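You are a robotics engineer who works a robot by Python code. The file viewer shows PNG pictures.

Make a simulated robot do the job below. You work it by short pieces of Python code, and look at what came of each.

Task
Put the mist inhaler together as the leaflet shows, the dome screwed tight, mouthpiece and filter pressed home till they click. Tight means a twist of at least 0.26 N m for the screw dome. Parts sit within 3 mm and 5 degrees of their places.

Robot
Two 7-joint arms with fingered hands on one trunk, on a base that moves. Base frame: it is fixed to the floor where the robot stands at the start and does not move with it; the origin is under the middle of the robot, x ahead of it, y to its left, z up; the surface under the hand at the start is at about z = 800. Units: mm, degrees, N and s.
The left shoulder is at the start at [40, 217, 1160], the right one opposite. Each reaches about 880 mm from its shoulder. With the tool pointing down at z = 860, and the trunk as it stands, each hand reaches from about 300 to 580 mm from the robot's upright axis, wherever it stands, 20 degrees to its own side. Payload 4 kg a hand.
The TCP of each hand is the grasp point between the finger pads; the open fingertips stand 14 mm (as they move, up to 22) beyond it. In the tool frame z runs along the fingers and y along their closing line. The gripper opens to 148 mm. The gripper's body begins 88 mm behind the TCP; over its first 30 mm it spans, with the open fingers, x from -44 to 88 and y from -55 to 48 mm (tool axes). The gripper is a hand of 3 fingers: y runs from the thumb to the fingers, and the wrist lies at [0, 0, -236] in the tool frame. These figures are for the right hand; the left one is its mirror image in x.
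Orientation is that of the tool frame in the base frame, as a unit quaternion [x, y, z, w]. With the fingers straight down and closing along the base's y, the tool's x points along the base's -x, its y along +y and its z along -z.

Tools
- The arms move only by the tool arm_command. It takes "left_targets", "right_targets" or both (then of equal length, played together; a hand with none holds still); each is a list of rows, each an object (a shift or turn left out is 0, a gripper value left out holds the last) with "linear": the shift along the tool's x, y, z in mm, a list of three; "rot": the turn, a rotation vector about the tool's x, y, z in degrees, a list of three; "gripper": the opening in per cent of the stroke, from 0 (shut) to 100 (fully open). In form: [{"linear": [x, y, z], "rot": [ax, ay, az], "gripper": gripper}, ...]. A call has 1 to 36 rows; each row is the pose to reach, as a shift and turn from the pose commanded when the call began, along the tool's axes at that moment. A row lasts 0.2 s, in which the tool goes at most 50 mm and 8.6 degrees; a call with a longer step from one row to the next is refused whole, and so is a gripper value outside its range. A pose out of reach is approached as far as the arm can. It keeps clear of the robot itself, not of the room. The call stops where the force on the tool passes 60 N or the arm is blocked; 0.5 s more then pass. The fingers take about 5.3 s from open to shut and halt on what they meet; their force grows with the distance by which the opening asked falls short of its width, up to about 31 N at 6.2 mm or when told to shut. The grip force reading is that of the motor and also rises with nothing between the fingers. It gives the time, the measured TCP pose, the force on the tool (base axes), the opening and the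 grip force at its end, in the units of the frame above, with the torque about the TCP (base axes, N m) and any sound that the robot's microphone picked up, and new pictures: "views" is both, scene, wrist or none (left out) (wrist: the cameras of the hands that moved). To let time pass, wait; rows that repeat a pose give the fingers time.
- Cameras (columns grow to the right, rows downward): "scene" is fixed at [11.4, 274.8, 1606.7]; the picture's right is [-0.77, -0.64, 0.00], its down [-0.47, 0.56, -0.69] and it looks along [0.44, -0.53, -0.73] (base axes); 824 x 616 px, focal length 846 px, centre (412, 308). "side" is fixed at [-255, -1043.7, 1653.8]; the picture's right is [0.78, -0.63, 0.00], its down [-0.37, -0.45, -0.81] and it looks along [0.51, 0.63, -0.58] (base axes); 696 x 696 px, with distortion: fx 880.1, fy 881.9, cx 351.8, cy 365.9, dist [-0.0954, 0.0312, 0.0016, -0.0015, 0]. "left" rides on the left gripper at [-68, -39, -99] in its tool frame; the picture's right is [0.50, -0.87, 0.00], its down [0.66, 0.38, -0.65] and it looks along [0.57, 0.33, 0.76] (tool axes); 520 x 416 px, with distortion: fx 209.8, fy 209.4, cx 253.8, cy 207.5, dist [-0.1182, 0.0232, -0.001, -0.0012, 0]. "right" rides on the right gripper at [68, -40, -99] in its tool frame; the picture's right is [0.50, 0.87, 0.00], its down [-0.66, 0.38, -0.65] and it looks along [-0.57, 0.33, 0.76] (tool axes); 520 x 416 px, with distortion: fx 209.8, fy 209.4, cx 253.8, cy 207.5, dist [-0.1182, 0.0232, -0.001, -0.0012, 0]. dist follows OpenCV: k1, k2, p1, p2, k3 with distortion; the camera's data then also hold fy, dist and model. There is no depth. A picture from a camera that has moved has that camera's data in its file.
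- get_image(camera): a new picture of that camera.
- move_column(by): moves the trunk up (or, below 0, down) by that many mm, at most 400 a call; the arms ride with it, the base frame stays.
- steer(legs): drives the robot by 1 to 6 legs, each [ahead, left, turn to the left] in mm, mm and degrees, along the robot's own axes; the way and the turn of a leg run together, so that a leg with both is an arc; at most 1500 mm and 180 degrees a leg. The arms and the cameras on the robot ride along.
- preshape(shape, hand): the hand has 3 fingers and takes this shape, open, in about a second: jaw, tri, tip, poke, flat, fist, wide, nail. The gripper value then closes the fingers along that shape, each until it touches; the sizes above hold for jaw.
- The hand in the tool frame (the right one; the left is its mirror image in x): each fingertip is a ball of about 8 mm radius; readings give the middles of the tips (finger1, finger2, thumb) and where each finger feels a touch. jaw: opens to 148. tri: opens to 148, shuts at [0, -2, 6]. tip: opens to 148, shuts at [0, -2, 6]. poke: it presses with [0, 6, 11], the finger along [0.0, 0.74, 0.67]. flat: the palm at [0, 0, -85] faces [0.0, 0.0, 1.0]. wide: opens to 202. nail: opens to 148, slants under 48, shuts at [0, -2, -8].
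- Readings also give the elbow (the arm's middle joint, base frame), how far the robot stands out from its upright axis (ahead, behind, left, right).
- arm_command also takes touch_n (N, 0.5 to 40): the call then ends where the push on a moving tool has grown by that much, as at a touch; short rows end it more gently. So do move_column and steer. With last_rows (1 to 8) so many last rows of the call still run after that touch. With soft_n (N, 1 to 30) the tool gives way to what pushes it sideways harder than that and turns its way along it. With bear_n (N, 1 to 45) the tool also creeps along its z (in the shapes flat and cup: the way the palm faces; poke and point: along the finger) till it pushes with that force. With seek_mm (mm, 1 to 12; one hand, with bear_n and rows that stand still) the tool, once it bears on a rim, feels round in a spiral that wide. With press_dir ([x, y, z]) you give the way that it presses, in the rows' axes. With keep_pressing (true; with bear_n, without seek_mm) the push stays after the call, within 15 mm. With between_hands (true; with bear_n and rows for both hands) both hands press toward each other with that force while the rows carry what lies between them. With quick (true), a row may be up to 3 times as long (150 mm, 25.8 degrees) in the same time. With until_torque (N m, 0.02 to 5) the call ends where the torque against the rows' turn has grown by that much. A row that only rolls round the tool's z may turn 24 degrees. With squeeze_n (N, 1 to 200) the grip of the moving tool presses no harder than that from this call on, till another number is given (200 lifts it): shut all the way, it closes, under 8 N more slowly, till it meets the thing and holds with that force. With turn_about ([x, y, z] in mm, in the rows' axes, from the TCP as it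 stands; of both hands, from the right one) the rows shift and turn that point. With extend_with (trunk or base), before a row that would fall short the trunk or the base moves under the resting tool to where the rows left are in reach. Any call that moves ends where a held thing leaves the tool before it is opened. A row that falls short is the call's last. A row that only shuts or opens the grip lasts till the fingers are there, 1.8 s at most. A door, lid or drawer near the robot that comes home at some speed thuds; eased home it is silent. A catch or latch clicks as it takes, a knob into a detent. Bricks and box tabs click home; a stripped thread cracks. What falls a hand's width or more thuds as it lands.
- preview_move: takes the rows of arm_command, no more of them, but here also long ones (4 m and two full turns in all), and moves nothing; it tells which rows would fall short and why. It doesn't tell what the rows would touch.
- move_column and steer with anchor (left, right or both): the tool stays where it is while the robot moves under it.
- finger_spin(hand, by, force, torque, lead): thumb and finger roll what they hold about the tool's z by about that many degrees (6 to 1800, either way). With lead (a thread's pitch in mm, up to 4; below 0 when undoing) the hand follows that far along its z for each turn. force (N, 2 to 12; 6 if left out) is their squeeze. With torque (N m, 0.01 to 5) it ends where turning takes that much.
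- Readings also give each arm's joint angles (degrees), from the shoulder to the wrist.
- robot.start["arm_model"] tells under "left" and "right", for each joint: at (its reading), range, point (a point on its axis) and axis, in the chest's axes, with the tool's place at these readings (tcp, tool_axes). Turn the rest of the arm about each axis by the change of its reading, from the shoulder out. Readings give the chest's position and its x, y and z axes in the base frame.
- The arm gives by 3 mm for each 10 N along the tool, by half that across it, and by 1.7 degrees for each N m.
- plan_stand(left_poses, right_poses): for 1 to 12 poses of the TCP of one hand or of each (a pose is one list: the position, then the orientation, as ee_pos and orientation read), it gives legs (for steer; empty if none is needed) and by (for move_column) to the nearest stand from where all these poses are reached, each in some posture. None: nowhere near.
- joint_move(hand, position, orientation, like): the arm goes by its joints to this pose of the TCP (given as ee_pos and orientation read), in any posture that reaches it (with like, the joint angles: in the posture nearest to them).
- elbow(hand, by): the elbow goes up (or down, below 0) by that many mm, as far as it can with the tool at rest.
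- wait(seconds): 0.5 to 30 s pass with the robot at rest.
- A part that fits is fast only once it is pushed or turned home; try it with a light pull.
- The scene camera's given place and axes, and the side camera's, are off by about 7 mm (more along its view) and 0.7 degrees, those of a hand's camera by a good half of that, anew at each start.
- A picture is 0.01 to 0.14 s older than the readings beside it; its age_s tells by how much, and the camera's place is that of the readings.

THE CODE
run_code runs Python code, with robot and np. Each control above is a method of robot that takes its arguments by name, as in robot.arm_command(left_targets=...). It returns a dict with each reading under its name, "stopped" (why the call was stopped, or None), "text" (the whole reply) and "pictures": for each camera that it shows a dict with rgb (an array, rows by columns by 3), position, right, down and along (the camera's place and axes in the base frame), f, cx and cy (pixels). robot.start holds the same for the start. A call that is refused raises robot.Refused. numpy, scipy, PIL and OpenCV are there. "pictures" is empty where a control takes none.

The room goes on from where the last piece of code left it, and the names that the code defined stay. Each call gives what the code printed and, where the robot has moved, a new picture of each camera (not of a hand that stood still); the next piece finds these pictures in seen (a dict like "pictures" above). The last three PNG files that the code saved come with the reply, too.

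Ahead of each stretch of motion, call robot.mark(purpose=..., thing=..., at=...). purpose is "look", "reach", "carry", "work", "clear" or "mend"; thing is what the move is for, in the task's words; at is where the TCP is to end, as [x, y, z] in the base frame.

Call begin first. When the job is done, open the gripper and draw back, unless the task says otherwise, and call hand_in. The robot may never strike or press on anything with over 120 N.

Request:
begin()

```text
The code runs in /workdir/runs/start0.
time: 0.0
left_ee_pos: [451.8, 24.8, 1097.8]
left_orientation: [0.001, 1.0, 0.001, 0.0]
left_wrist_force: [-0.5, 0.6, -1.0]
left_ft_torque: [0.01, 0.01, 0.0]
left_opening: 148.1
left_gripper_force: 0.2
left_shape: jaw
left_fingertips: [[-71.1, 40.6, 6.2], [71.3, 40.8, 6.5], [0.4, -82.3, 5.8]]
left_joint angles: [108.9, 16.5, -83.6, 95.3, -113.9, 123.7, -51.6]
left_elbow: [376.8, 290.0, 1279.3]
right_ee_pos: [403.8, -321.9, 1063.1]
right_orientation: [0.001, 1.0, 0.001, 0.0]
right_wrist_force: [-0.1, -0.1, 0.1]
right_ft_torque: [-0.03, -0.01, -0.02]
right_opening: 147.9
right_gripper_force: 0.1
right_shape: jaw
right_fingertips: [[71.3, 40.7, 5.6], [-71.4, 41.9, 6.0], [0.2, -82.2, 6.1]]
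right_joint angles: [-26.1, 133.2, 27.9, 115.8, -80.5, 82.7, 106.5]
right_elbow: [178.3, -474.4, 1383.9]
trunk travel left (down, up): [-331.0, 175.0]
robot x, y, heading: [-2.3, 0.2, 0.1]
stands out: [547.0, 276.0, 351.0, 556.0]
chest position: [4.3, -2.2, 1159.1]
chest axes: [[1.0, 0.0, -0.0041], [0.0, 1.0, 0.0012], [0.0041, -0.0012, 1.0]]
at 0 s; pictures: scene, right, left, side
```

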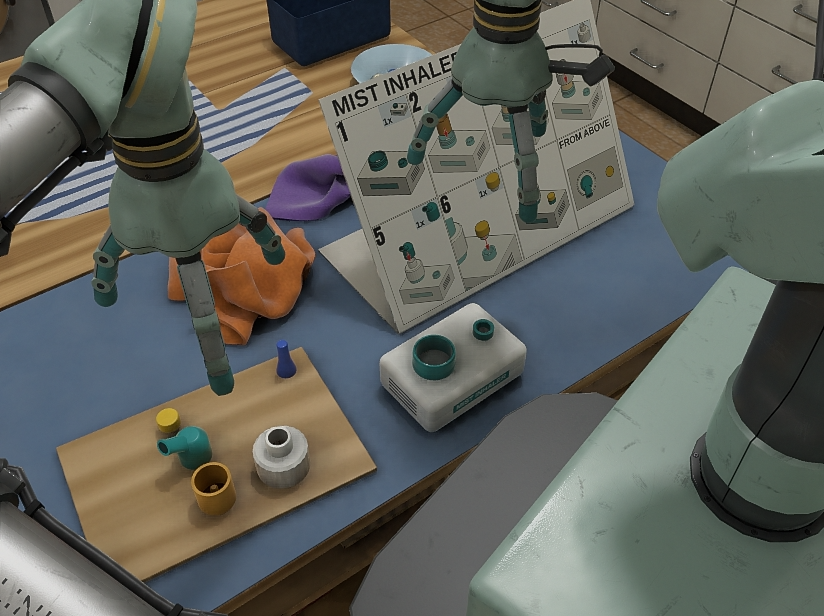

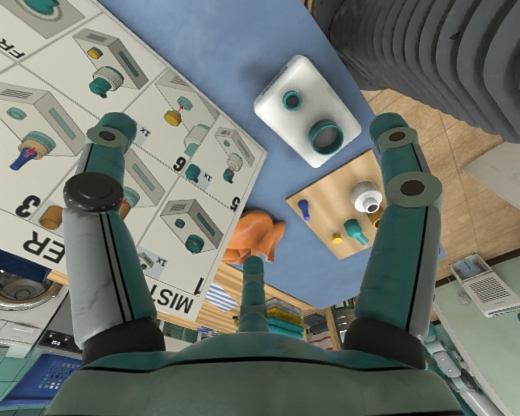

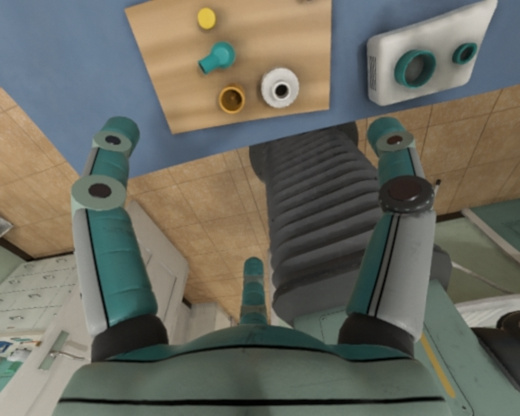

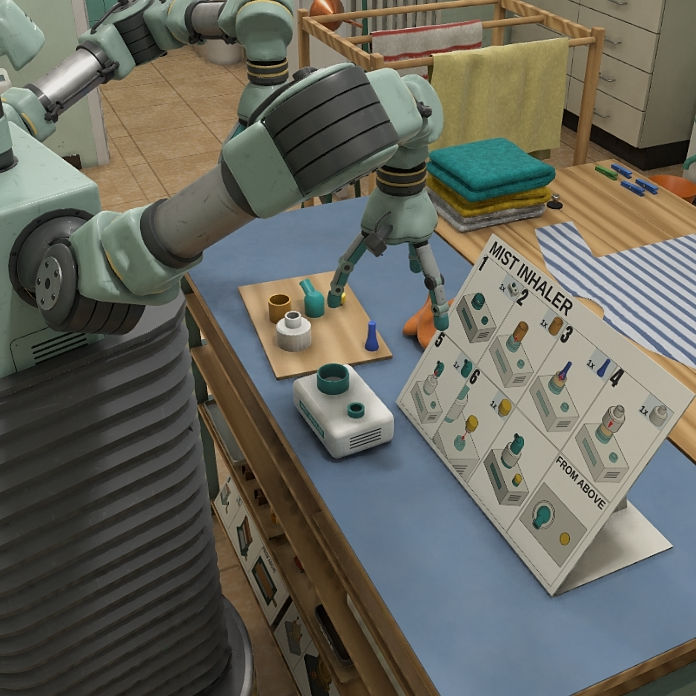

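```python
from PIL import Image
import cv2
print(robot.start.keys())
P=robot.start['pictures']
for k,v in P.items():
    print(k,{a:(b if a!='rgb' else b.shape) for a,b in v.items()})
def crop(img,box,s,name):
    im=Image.fromarray(img).crop(box); im=im.resize((im.width*s,im.height*s),Image.LANCZOS); im.save(name)
crop(P['side']['rgb'],(390,220,696,610),4,'a.png')
crop(P['scene']['rgb'],(310,0,650,340),4,'b.png')
crop(P['right']['rgb'],(0,0,280,340),4,'c.png')
print(robot.start['arm_model'])
```

```text
dict_keys(['stopped', 'text', 'time', 'left_ee_pos', 'left_orientation', 'left_wrist_force', 'left_ft_torque', 'left_opening', 'left_gripper_force', 'left_shape', 'left_fingertips', 'left_joint angles', 'left_elbow', 'right_ee_pos', 'right_orientation', 'right_wrist_force', 'right_ft_torque', 'right_opening', 'right_gripper_force', 'right_shape', 'right_fingertips', 'right_joint angles', 'right_elbow', 'trunk travel left (down, up)', 'robot x, y, heading', 'stands out', 'chest position', 'chest axes', 'pictures', 'arm_model'])
scene {'position': array([  11.4,  274.8, 1606.7]), 'right': array([-0.7662, -0.6427,  0.    ]), 'down': array([-0.4676,  0.5574, -0.686 ]), 'along': array([ 0.4409, -0.5256, -0.7276]), 'f': 846.2, 'cx': 412.0, 'cy': 308.0, 'age_s': 0.081, 'rgb': (616, 824, 3)}
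right {'position': array([ 334.9, -361.8, 1164.3]), 'right': array([-0.4994,  0.8664,  0.003 ]), 'down': array([0.6559, 0.3758, 0.6547]), 'along': array([ 0.566 ,  0.3289, -0.756 ]), 'f': 209.8, 'cx': 253.8, 'cy': 207.5, 'fy': 209.4, 'dist': array([-0.1182,  0.0232, -0.001 , -0.0012,  0.    ]), 'model': 'radial', 'age_s': 0.027, 'rgb': (416, 520, 3)}
left {'position': array([ 520.6,  -15.9, 1196. ]), 'right': array([-0.499 , -0.8665, -0.0024]), 'down': array([-0.6554,  0.3757,  0.6552]), 'along': array([-0.567 ,  0.3285, -0.7555]), 'f': 209.8, 'cx': 253.8, 'cy': 207.5, 'fy': 209.4, 'dist': array([-0.1182,  0.0232, -0.001 , -0.0012,  0.    ]), 'model': 'radial', 'age_s': 0.038, 'rgb': (416, 520, 3)}
side {'position': array([ -255. , -1043.7,  1653.8]), 'right': array([ 0.7787, -0.6273,  0.    ]), 'down': array([-0.3658, -0.454 , -0.8125]), 'along': array([ 0.5097,  0.6327, -0.583 ]), 'f': 880.1, 'cx': 351.8, 'cy': 365.9, 'fy': 881.9, 'dist': array([-0.0954,  0.0312,  0.0016, -0.0015,  0.    ]), 'model': 'radial', 'age_s': 0.055, 'rgb': (696, 696, 3)}
{'left': {'at': [108.88, 16.46, -83.61, 95.29, -113.89, 123.73, -51.6], 'range': [[-66.0, 170.0], [-23.0, 147.0], [-147.0, 147.0], [2.0, 144.0], [-164.0, 164.0], [-164.0, 164.0], [-172.0, 172.0]], 'point': [[35.2, 147.9, 0.8], [35.2, 218.0, 0.7], [134.5, 249.1, 35.1], [373.1, 293.0, 121.2], [413.7, 212.2, 146.2], [441.1, 28.0, 178.0], [441.5, 27.9, 123.0]], 'axis': [[0.0, -1.0, 0.0012], [-0.3275, 0.0012, 0.9449], [-0.9062, -0.2837, -0.3137], [0.3552, -0.1079, -0.9285], [-0.145, 0.9749, -0.1687], [0.5341, 0.6795, 0.503], [-0.0073, 0.0015, 1.0]], 'slides': [False, False, False, False, False, False, False], 'tcp': [442.8, 27.6, -57.6], 'tool_axes': [[-1.0, -0.0002, -0.0073], [-0.0002, 1.0, -0.0015], [0.0073, -0.0015, -1.0]]}, 'right':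 {'at': [-26.15, 133.16, 27.87, 115.84, -80.53, 82.68, 106.46], 'range': [[-66.0, 170.0], [-23.0, 147.0], [-147.0, 147.0], [2.0, 144.0], [-164.0, 164.0], [-164.0, 164.0], [-172.0, 172.0]], 'point': [[35.2, -145.0, 1.2], [35.2, -215.1, 1.2], [67.9, -295.0, 68.8], [172.7, -471.7, 223.9], [257.1, -433.4, 209.2], [393.0, -319.0, 144.9], [393.5, -319.1, 89.9]], 'axis': [[0.0, -1.0, 0.0012], [-0.8995, 0.0005, 0.4369], [0.2989, -0.7287, 0.6161], [-0.1388, 0.6056, 0.7836], [0.7195, 0.6054, -0.3405], [-0.2412, 0.8302, -0.5025], [0.0078, -0.0006, -1.0]], 'slides': [False, False, False, False, False, False, False], 'tcp': [394.9, -319.2, -90.8], 'tool_axes': [[-1.0, 0.0003, -0.0078], [0.0003, 1.0, -0.0006], [0.0078, -0.0006, -1.0]]}}
at 0 s; pictures: a.png, b.png, c.png
```

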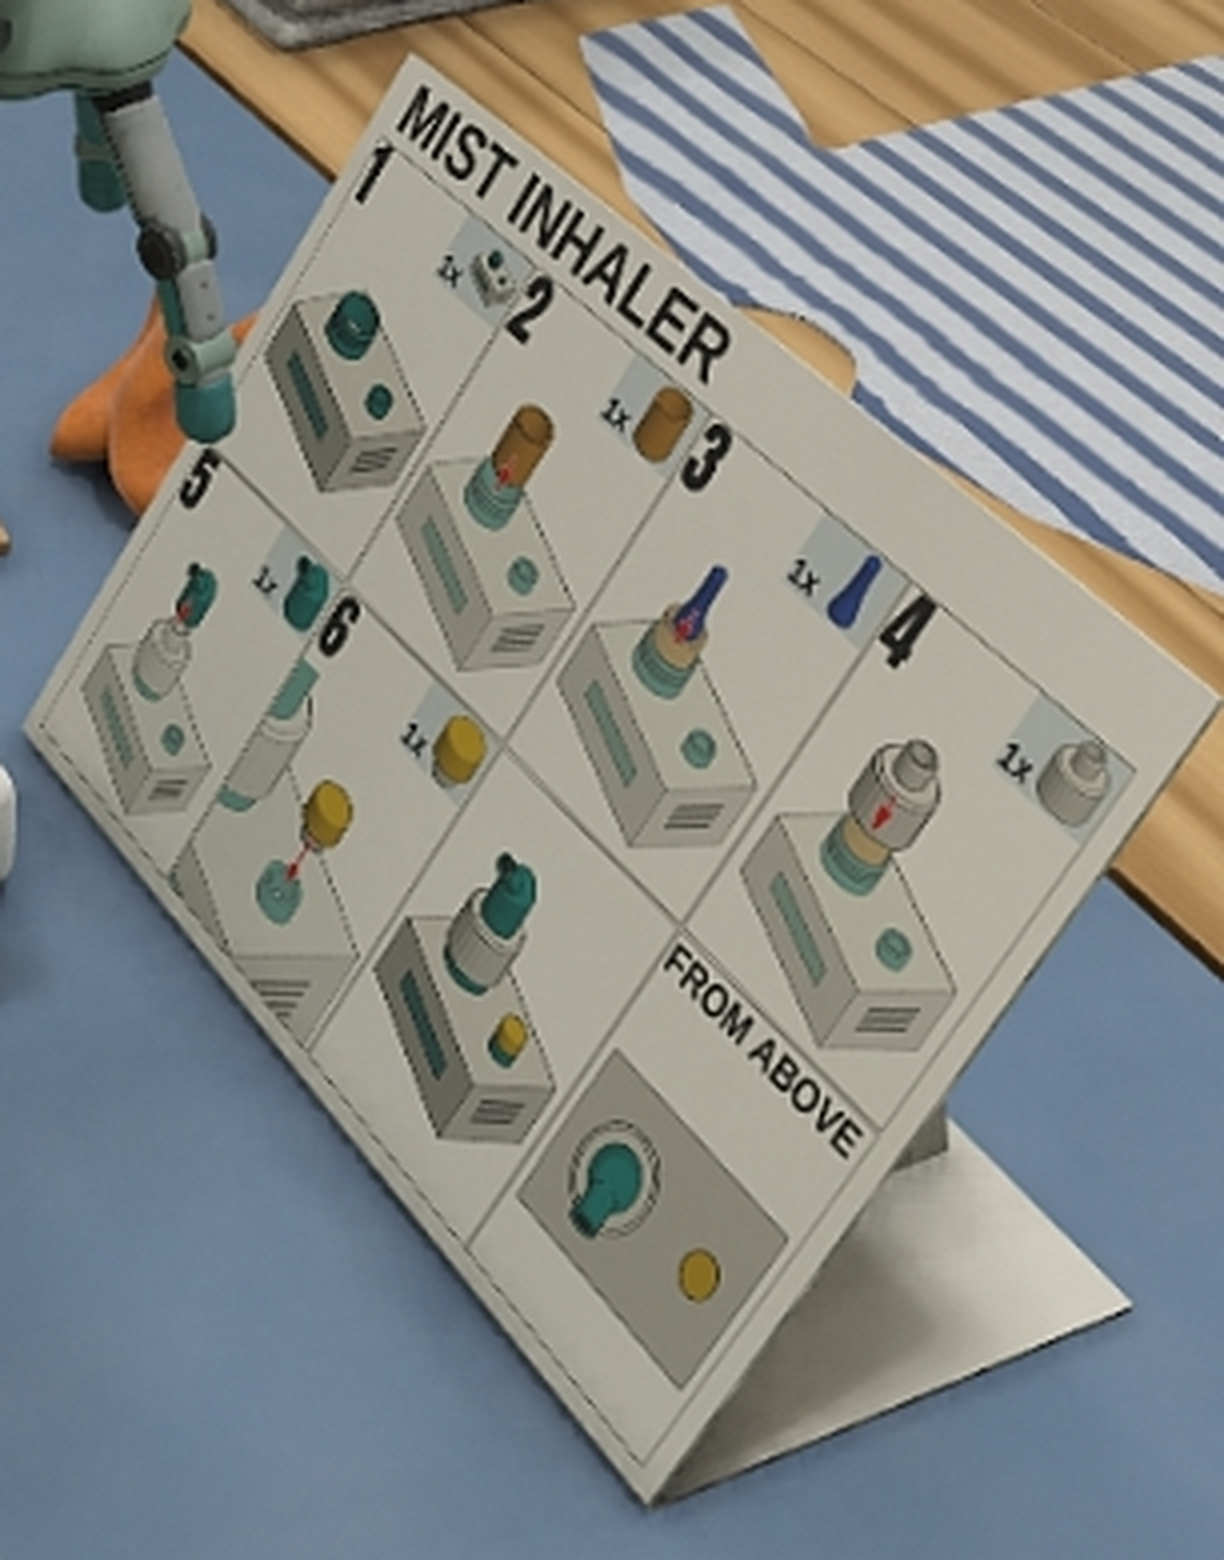

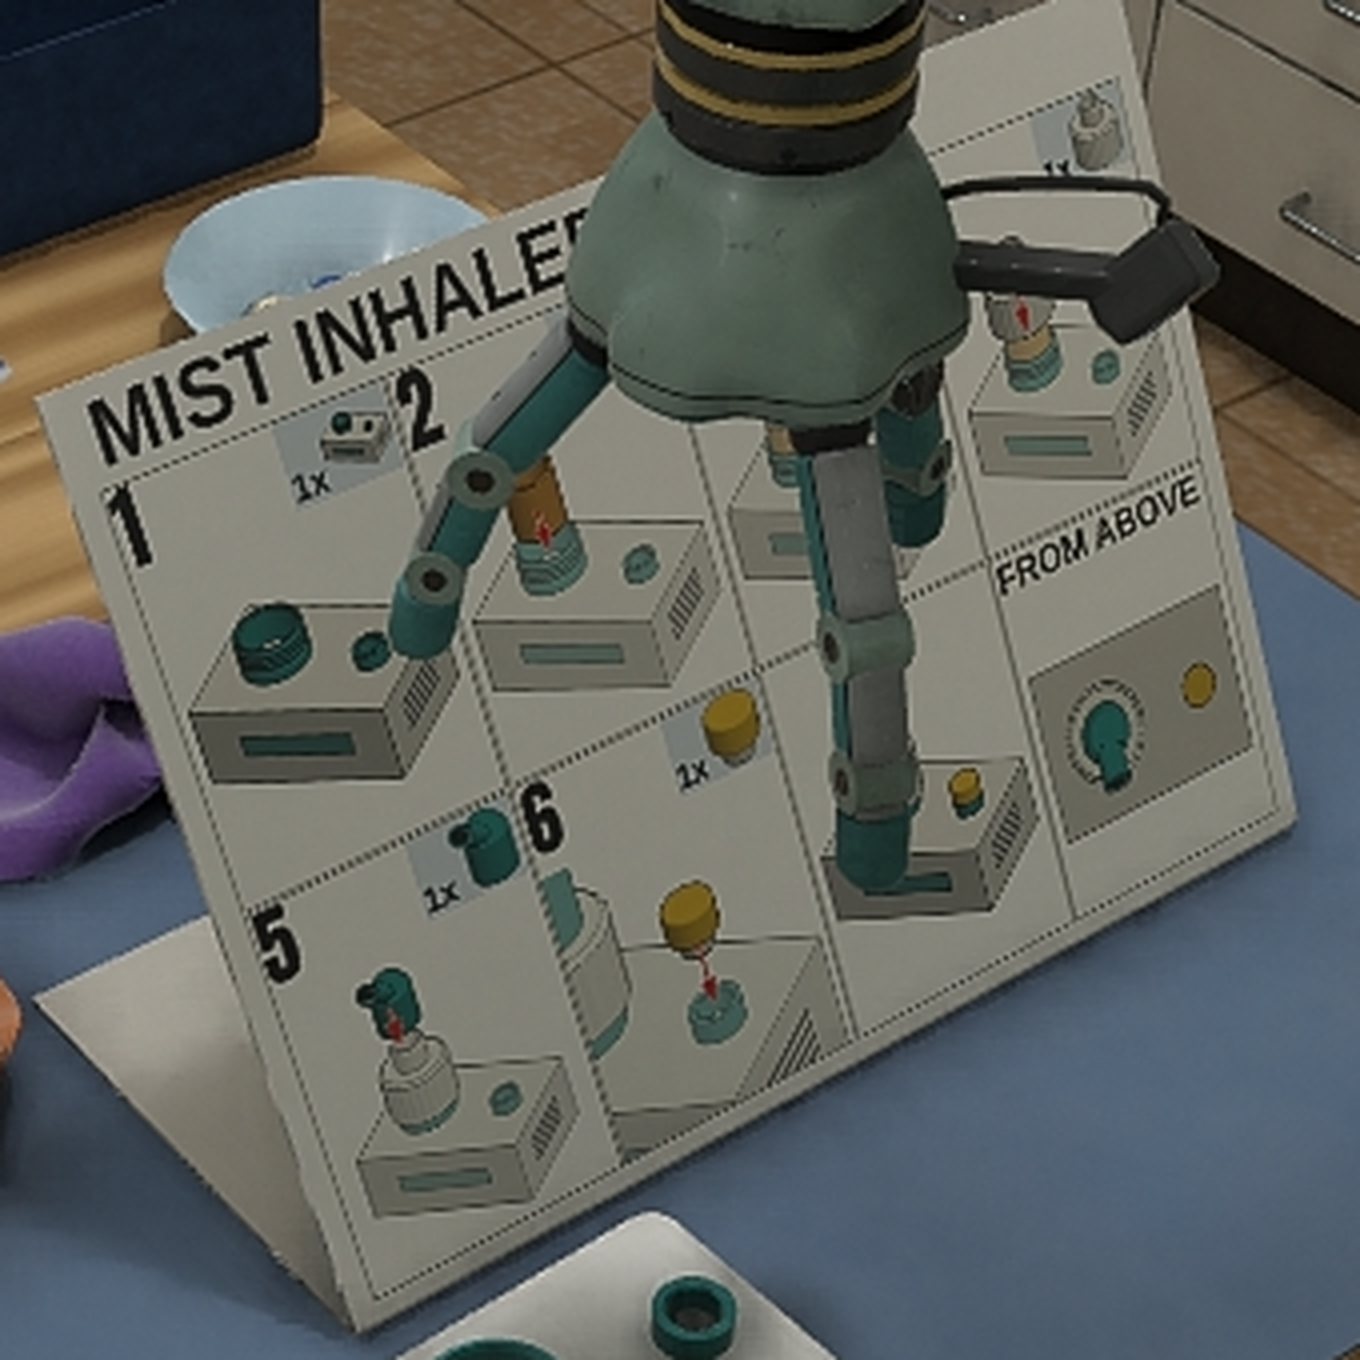

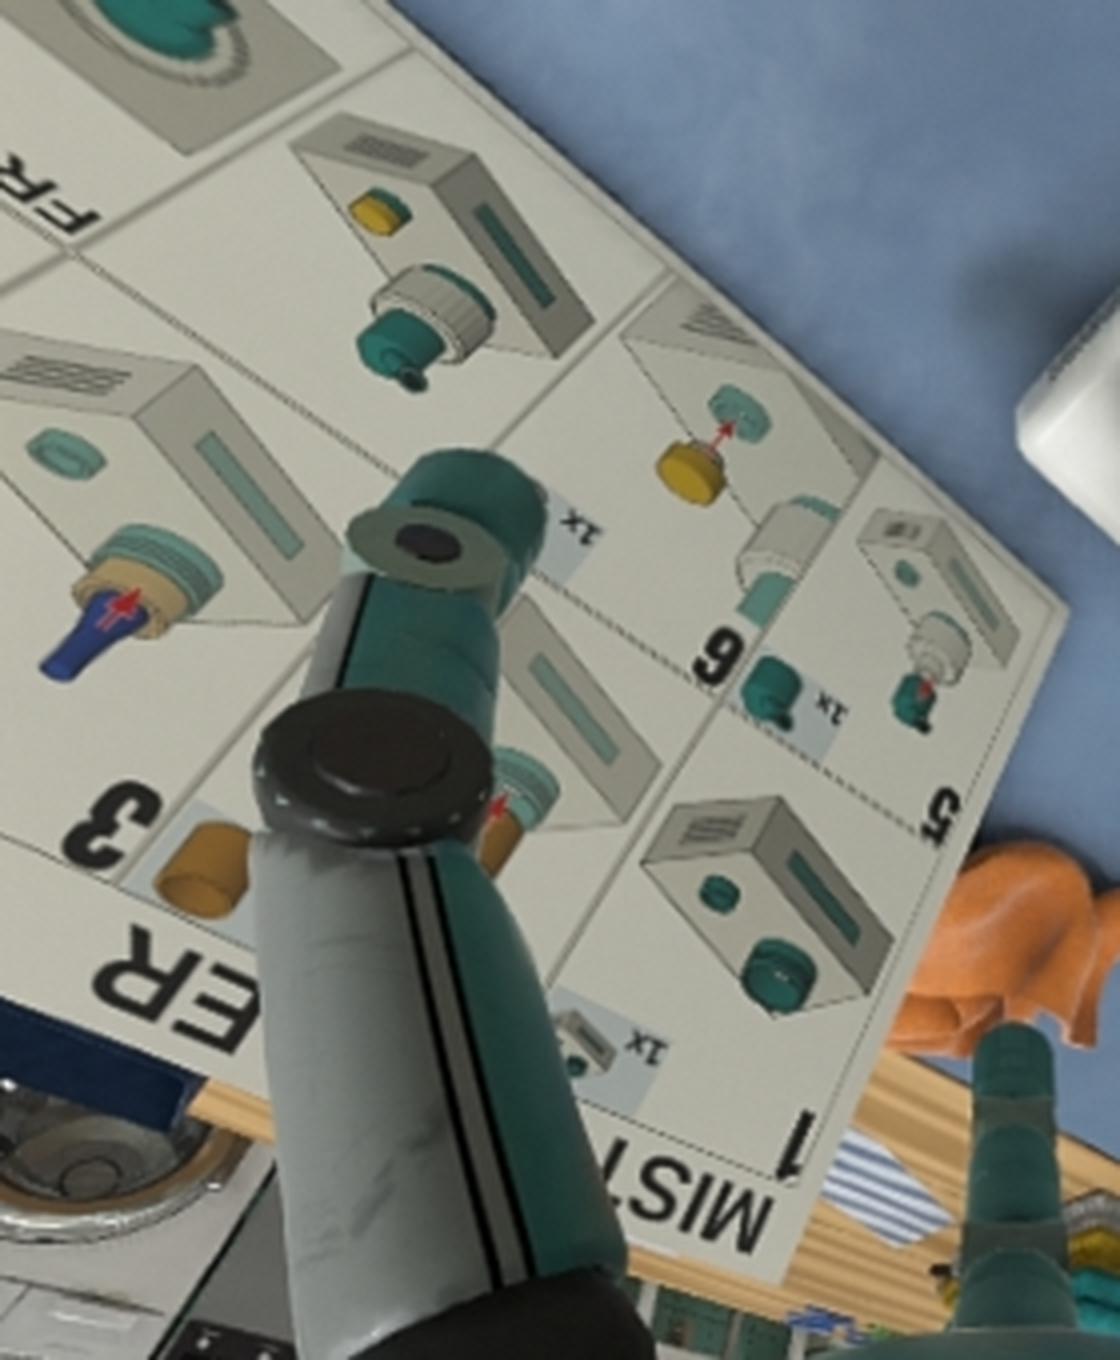

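```python
def getavg(cam,n=6):
    ims=[]
    for i in range(n):
        r=robot.get_image(camera=cam)
        p=r['pictures'][cam]; ims.append(p['rgb'].astype(float))
    p=dict(p); p['rgb']=np.clip(np.mean(ims,0),0,255).astype(np.uint8)
    return p
S0={c:getavg(c,4) for c in ['scene','side','left','right']}
src=np.float32([[390+410/4,220+55/4],[390+1228/4,220+703/4],[390+651/4,220+1503/4],[390+22/4,220+730/4]])
dst=np.float32([[0,0],[1600,0],[1600,1100],[0,1100]])
H=cv2.getPerspectiveTransform(src,dst)
Image.fromarray(cv2.warpPerspective(S0['side']['rgb'],H,(1600,1100),flags=cv2.INTER_CUBIC)).save('a.png')
crop(S0['scene']['rgb'],(130,320,330,530),6,'b.png')
crop(S0['side']['rgb'],(250,260,410,470),6,'c.png')
```

```text
at 0 s; pictures: a.png, b.png, c.png
```

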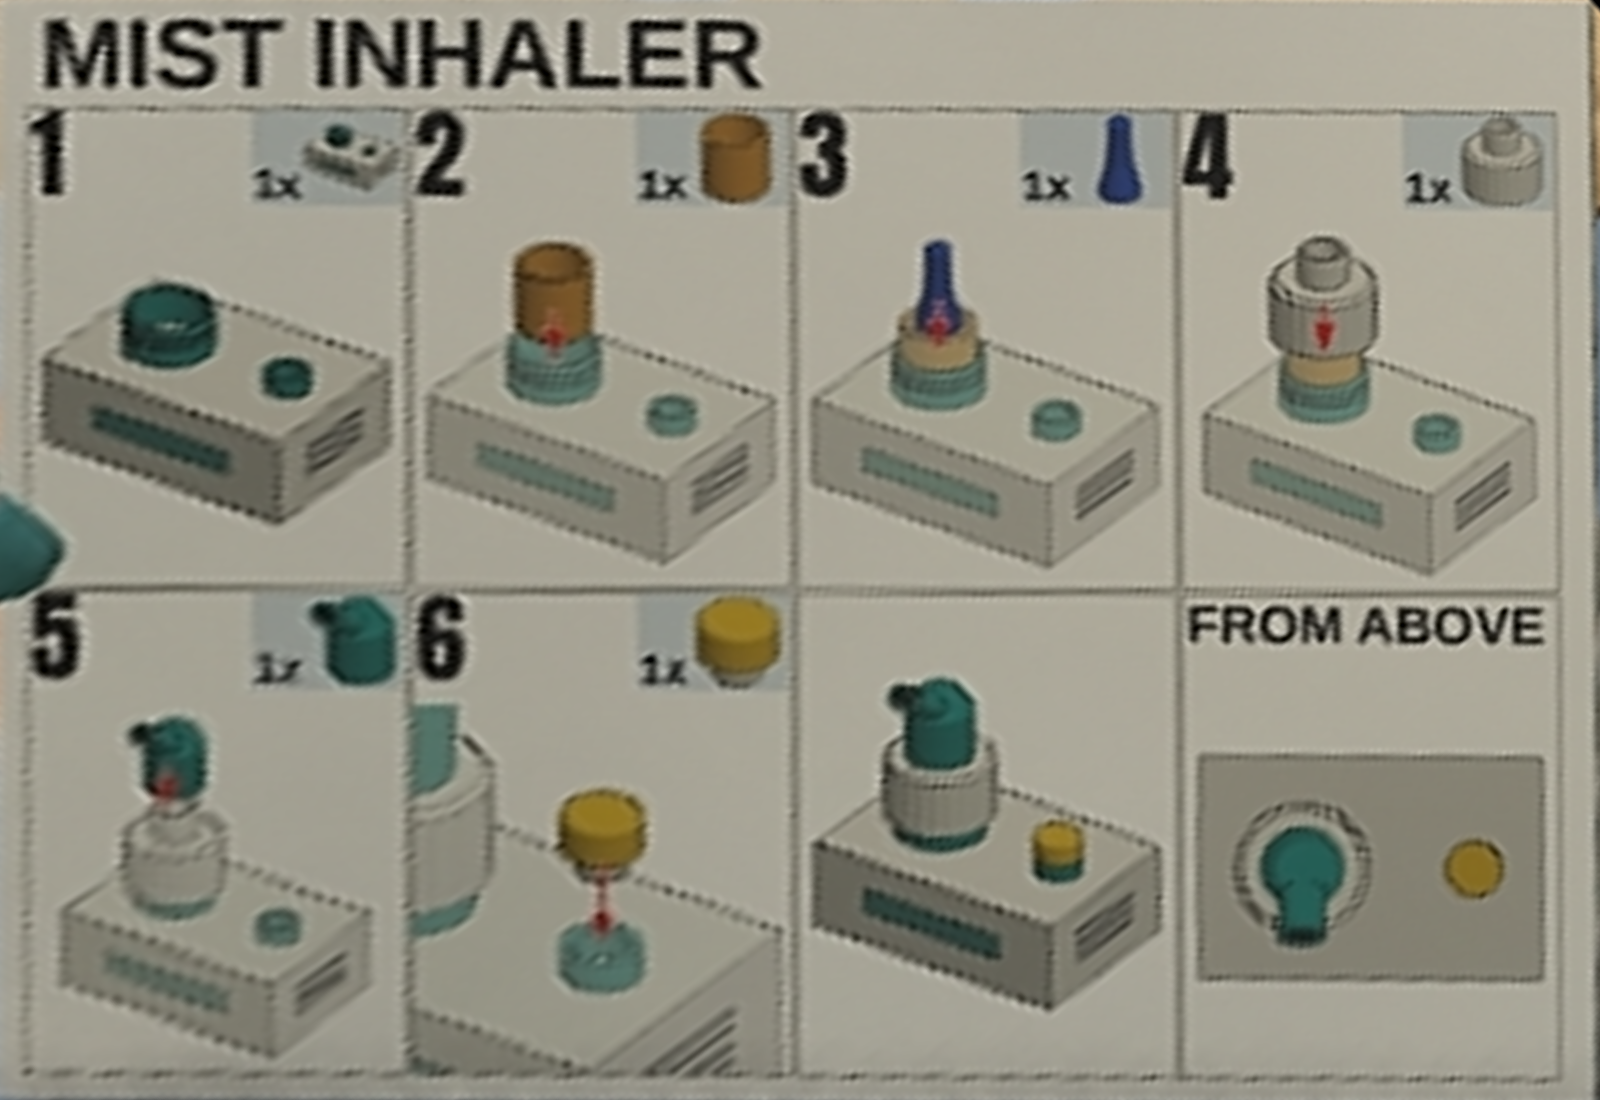

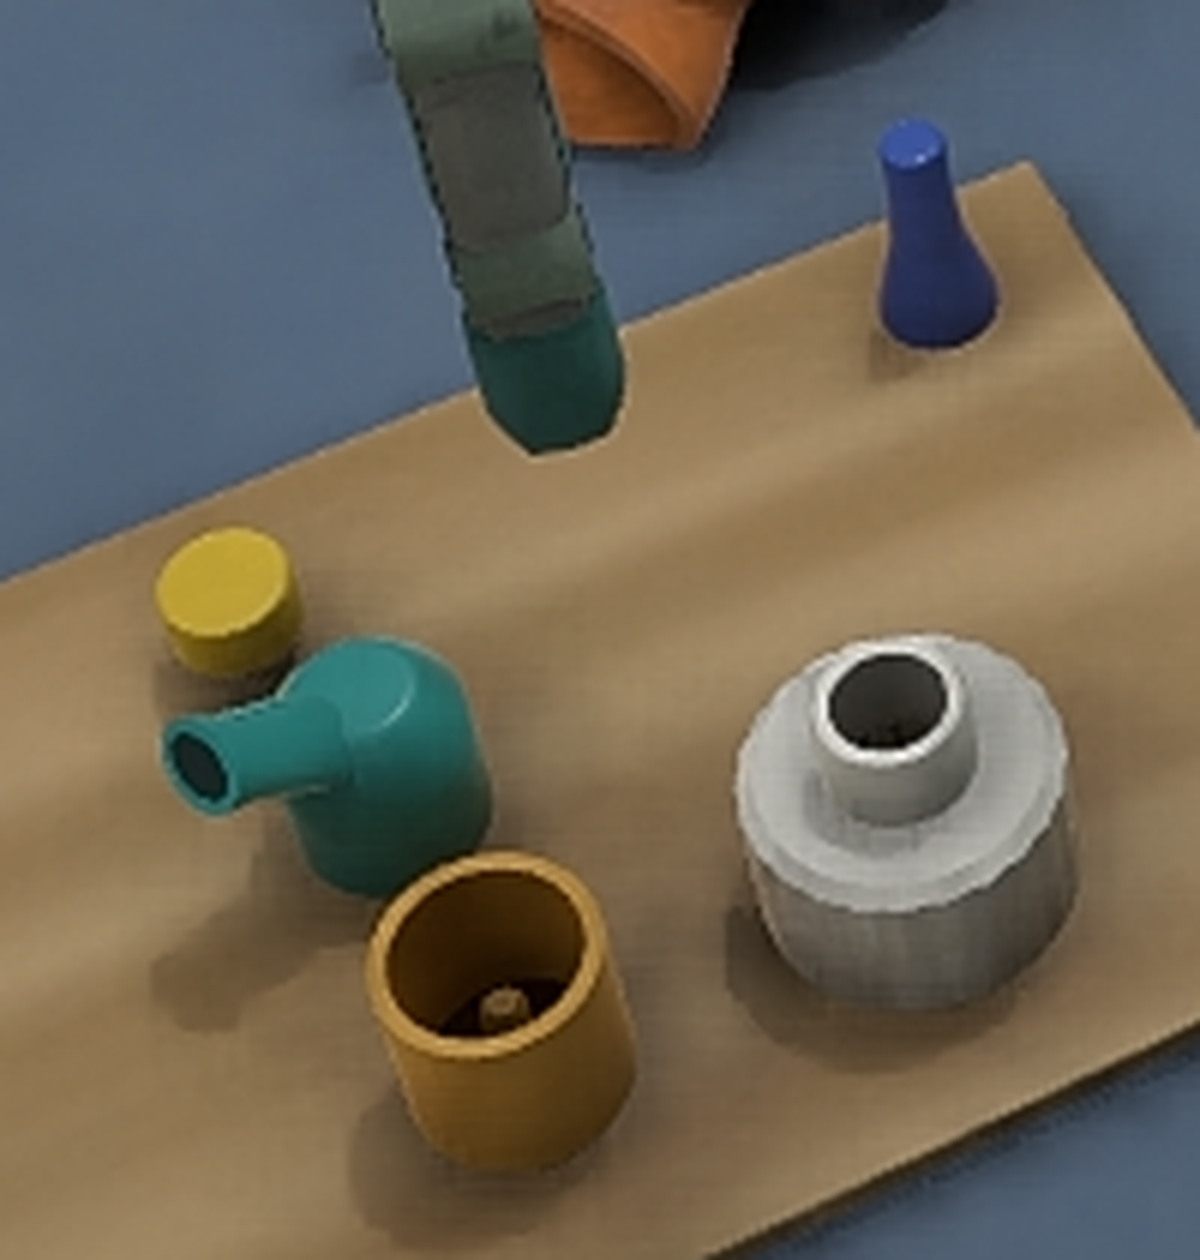

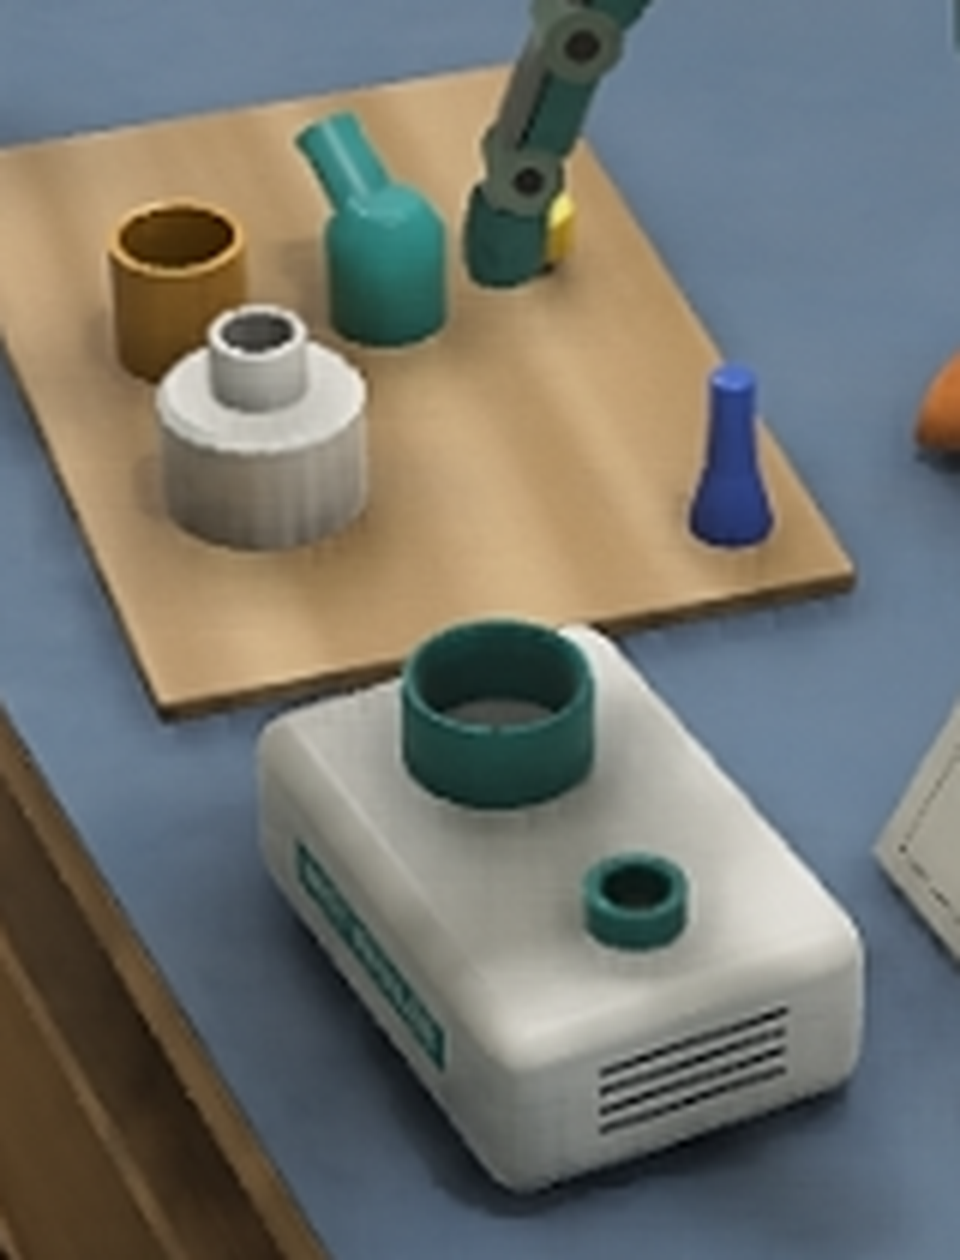

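```python
crop(S0['scene']['rgb'],(365,290,545,445),7,'a.png')
crop(S0['left']['rgb'],(110,0,510,145),4,'b.png')
crop(S0['right']['rgb'],(240,40,400,270),6,'c.png')
```

```text
at 0 s; pictures: a.png, b.png, c.png
```

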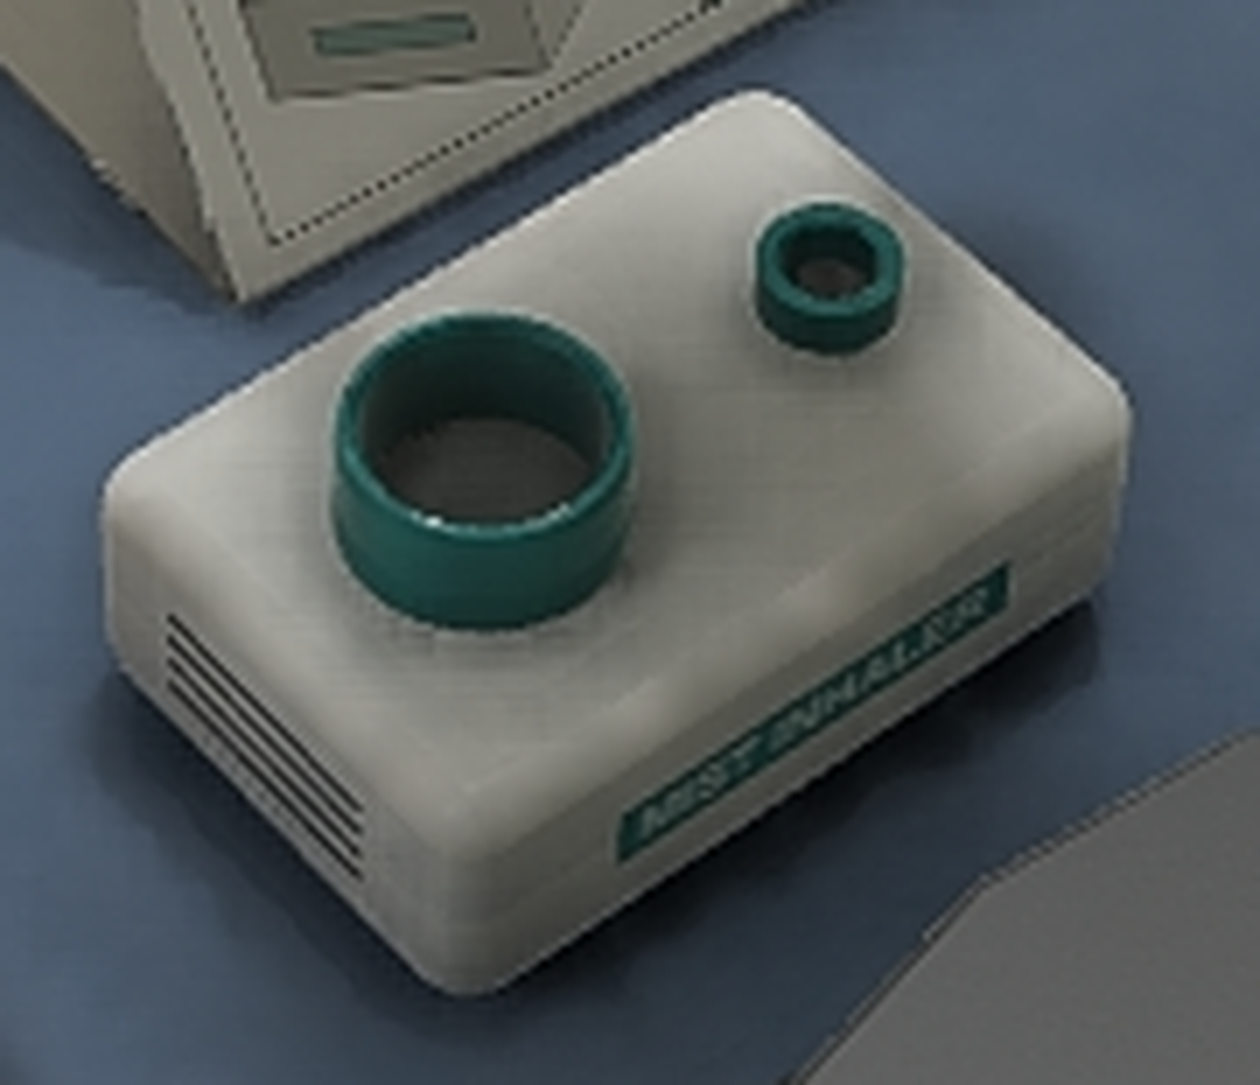

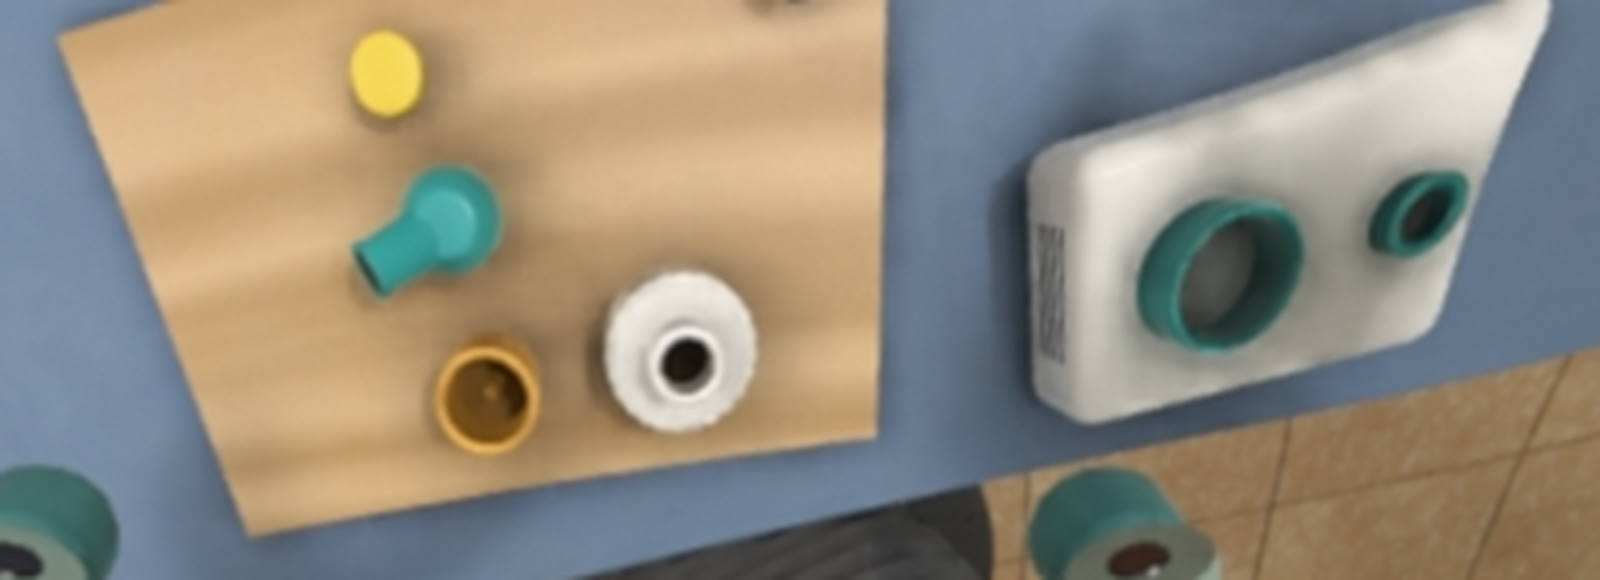

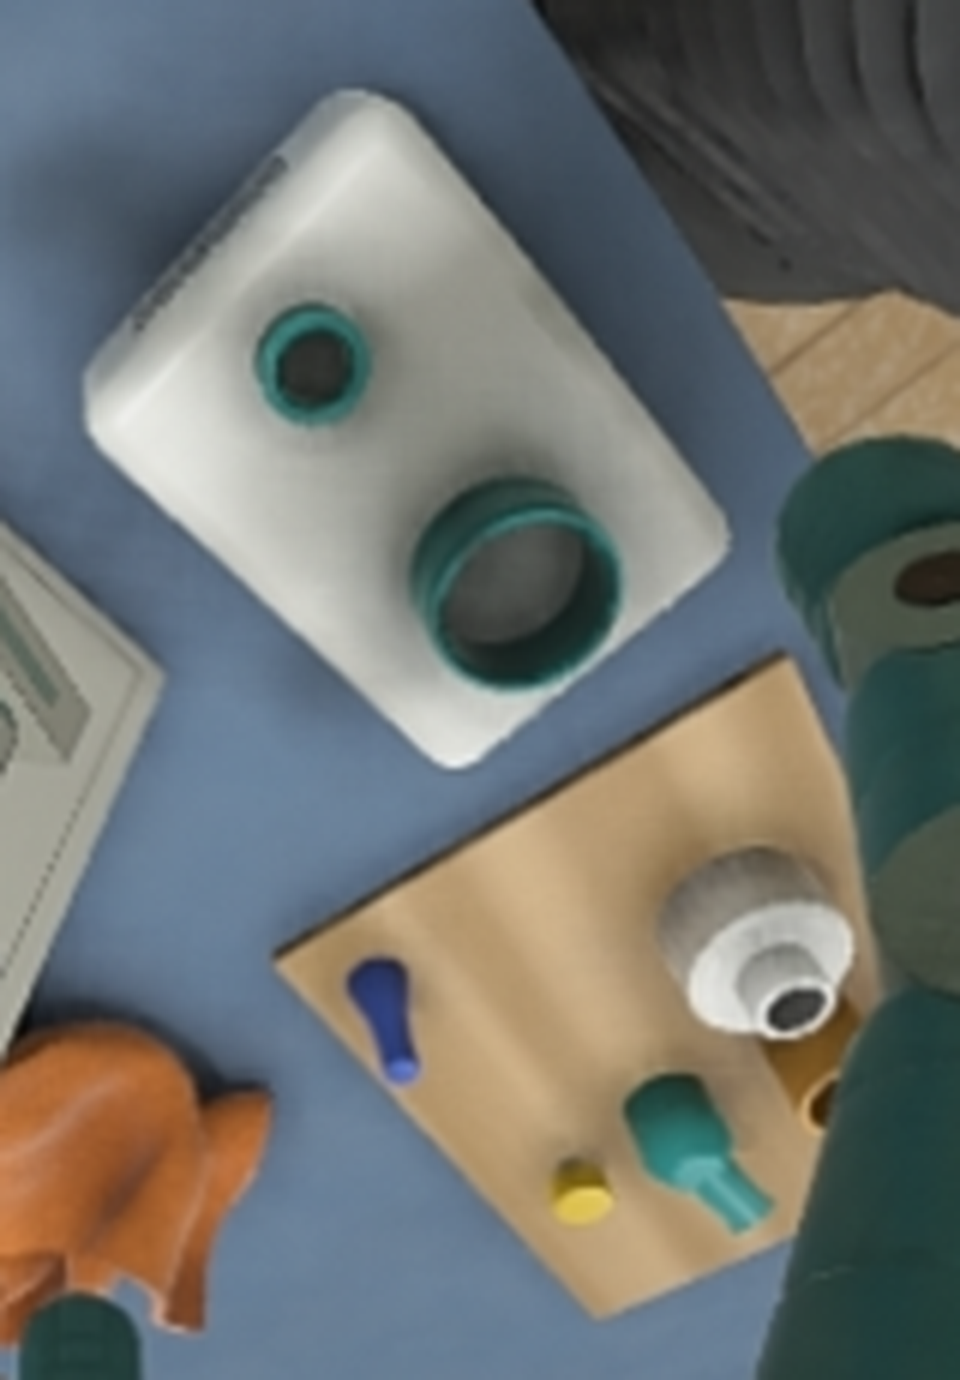

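```python
from scipy.spatial.transform import Rotation as Rot
from scipy.optimize import least_squares
np.set_printoptions(precision=2,suppress=True,linewidth=150)
def camR(p): return np.array([p['right'],p['down'],p['along']])
def proj(p,X,corr=None):
    X=np.atleast_2d(np.array(X,float))
    c=(X-p['position'])@camR(p).T
    if corr is not None:
        c=Rot.from_rotvec(np.radians(corr[3:6])).apply(c-corr[:3])
    x=c[:,0]/c[:,2]; y=c[:,1]/c[:,2]
    if 'dist' in p:
        k1,k2,p1,p2,k3=p['dist']; r2=x*x+y*y; k=1+k1*r2+k2*r2**2+k3*r2**3
        x,y=x*k+2*p1*x*y+p2*(r2+2*x*x), y*k+p1*(r2+2*y*y)+2*p2*x*y
    return np.stack([p['f']*x+p['cx'],p.get('fy',p['f'])*y+p['cy']],1)
def ray(p,uv,corr=None):
    K=np.array([[p['f'],0,p['cx']],[0,p.get('fy',p['f']),p['cy']],[0,0,1]])
    n=cv2.undistortPointsIter(np.array(uv,float).reshape(-1,1,2),K,np.array(p.get('dist',np.zeros(5)),float),None,None,(3,100,1e-9)).reshape(-1,2)
    d=np.c_[n,np.ones(len(n))]; o=np.zeros(3)
    if corr is not None:
        d=Rot.from_rotvec(np.radians(corr[3:6])).inv().apply(d); o=corr[:3]
    return p['position']+o@camR(p), d@camR(p)
def onz(p,uv,z,corr=None):
    o,d=ray(p,uv,corr); return o+d*((z-o[2])/d[:,2:3])
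obs=[]
def add(cam,p,org,s,d):
    for k,v in d.items(): obs.append((cam,p,k,np.array(org)+np.array(v)/s))
add('scene',S0['scene'],(365,290),7,dict(ring=(485,427),port=(831,258),leaf=(240,303)))
add('scene',S0['scene'],(130,320),6,dict(cone=(913,143),filt=(225,582),mtop=(357,685),spout=(197,765),cup=(486,955),dome=(888,700),bFR=(1030,162)))
add('scene',S0['scene'],(0,0),1,dict(bNR=(376,467),bFL=(56.5,447.5)))
add('scene',S0['scene'],(310,0),4,dict(leafTL=(36,399),leafBR=(1297,822)))
add('side',S0['side'],(390,220),4,dict(leafTL=(410,55),leafBR=(651,1503)))
add('right',S0['right'],(0,0),4,dict(leafTL=(779,1284)))
add('side',S0['side'],(250,260),6,dict(cup=(177,238),dome=(257,331),cone=(733,376),ring=(498,675),port=(636,884),bFR=(853,572),bNR=(165,708),leaf=(876,852),mtop=(383,203)))
add('left',S0['left'],(110,0),4,dict(filt=(386,74),mtop=(446,222),spout=(368,272),cup=(487,399),dome=(686,361),ring=(1238,275),port=(1432,210),bNR=(877,436),bFL=(59,38)))
add('right',S0['right'],(240,40),6,dict(port=(314,366),ring=(526,598),cone=(402,1069),filt=(582,1203),dome=(797,1008),bFR=(275,960),bNR=(787,657),bFL=(600,1318),leaf=(165,678),mtop=(697,1175)))
cams=['scene','side','left','right']
def BA(obs,known={},verbose=True):
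    names=sorted({o[2] for o in obs}-set(known))
    x0=np.r_[np.zeros(24),np.tile([400,-150,830.],len(names))]
    def res(x):
        C={c:x[6*i:6*i+6] for i,c in enumerate(cams)}
        X={n:x[24+3*i:27+3*i] for i,n in enumerate(names)}; X.update(known)
        r=[(proj(p,X[n],C[c])[0]-uv)/(0.5 if n not in known else 1.0) for c,p,n,uv in obs]
        for c in cams:
            s=np.array([4,4,6,.4,.4,.4]) if c in('scene','side') else np.array([2.3,2.3,3,.25,.25,.25])
            r.append(C[c]/s)
        return np.concatenate(r)
    s=least_squares(res,x0); x=s.x
    C={c:x[6*i:6*i+6] for i,c in enumerate(cams)}
    X={n:x[24+3*i:27+3*i] for i,n in enumerate(names)}
    if verbose:
        for c in C: print(c,C[c])
        for n in X: print(n,X[n])
        for o,r in zip(obs,s.fun[:2*len(obs)].reshape(-1,2)):
            if np.abs(r).max()>1.3: print('res',o[0],o[2],r/2)
    return C,X
C,X=BA(obs)
def pose(r,h): return np.array(r[h+'_ee_pos'],float),Rot.from_quat(r[h+'_orientation'])
def overlay(p,pts,box,s,name,corr=None,col=(255,0,0),rad=1):
    im=np.array(Image.fromarray(p['rgb']).crop(box).resize(((box[2]-box[0])*s,(box[3]-box[1])*s),Image.LANCZOS))
    for uv in proj(p,pts,corr):
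        cv2.circle(im,(int((uv[0]-box[0])*s),int((uv[1]-box[1])*s)),rad,col,-1)
    if name: Image.fromarray(im).save(name)
    return im
tips=[]
for h in ['left','right']:
    p,R=pose(robot.start,h); tips+=list(p+R.apply(robot.start[h+'_fingertips']))
overlay(S0['scene'],tips,(60,80,600,420),3,'a.png',C['scene'],rad=3)
overlay(S0['side'],tips,(200,150,480,350),5,'b.png',C['side'],rad=3);
```

```text
scene [-1.46  2.97  3.09  0.53  0.03  0.05]
side [ 0.5   0.77 -2.11  0.36 -0.02 -0.04]
left [ 0.81  1.13 -1.94 -0.2   0.14 -0.05]
right [ 0.13  0.13  1.48 -0.1  -0.14  0.06]
bFL [656.43 126.94 801.91]
bFR [ 550.57 -153.07  802.72]
bNR [365.17 -83.38 803.42]
cone [ 537.74 -115.02  853.1 ]
cup [468.73  54.72 843.2 ]
dome [445.07 -19.87 858.24]
filt [578.42  27.57 823.89]
leaf [ 474.85 -249.12  800.53]
leafBR [ 373.75 -657.31  799.59]
leafTL [ 620.62 -285.02 1061.42]
mtop [528.27  33.14 843.7 ]
port [ 369.57 -279.84  862.08]
ring [ 385.02 -206.53  873.9 ]
spout [529.61  65.03 853.85]
res left bNR [-0.13 -0.92]
at 0 s; pictures: a.png, b.png
```

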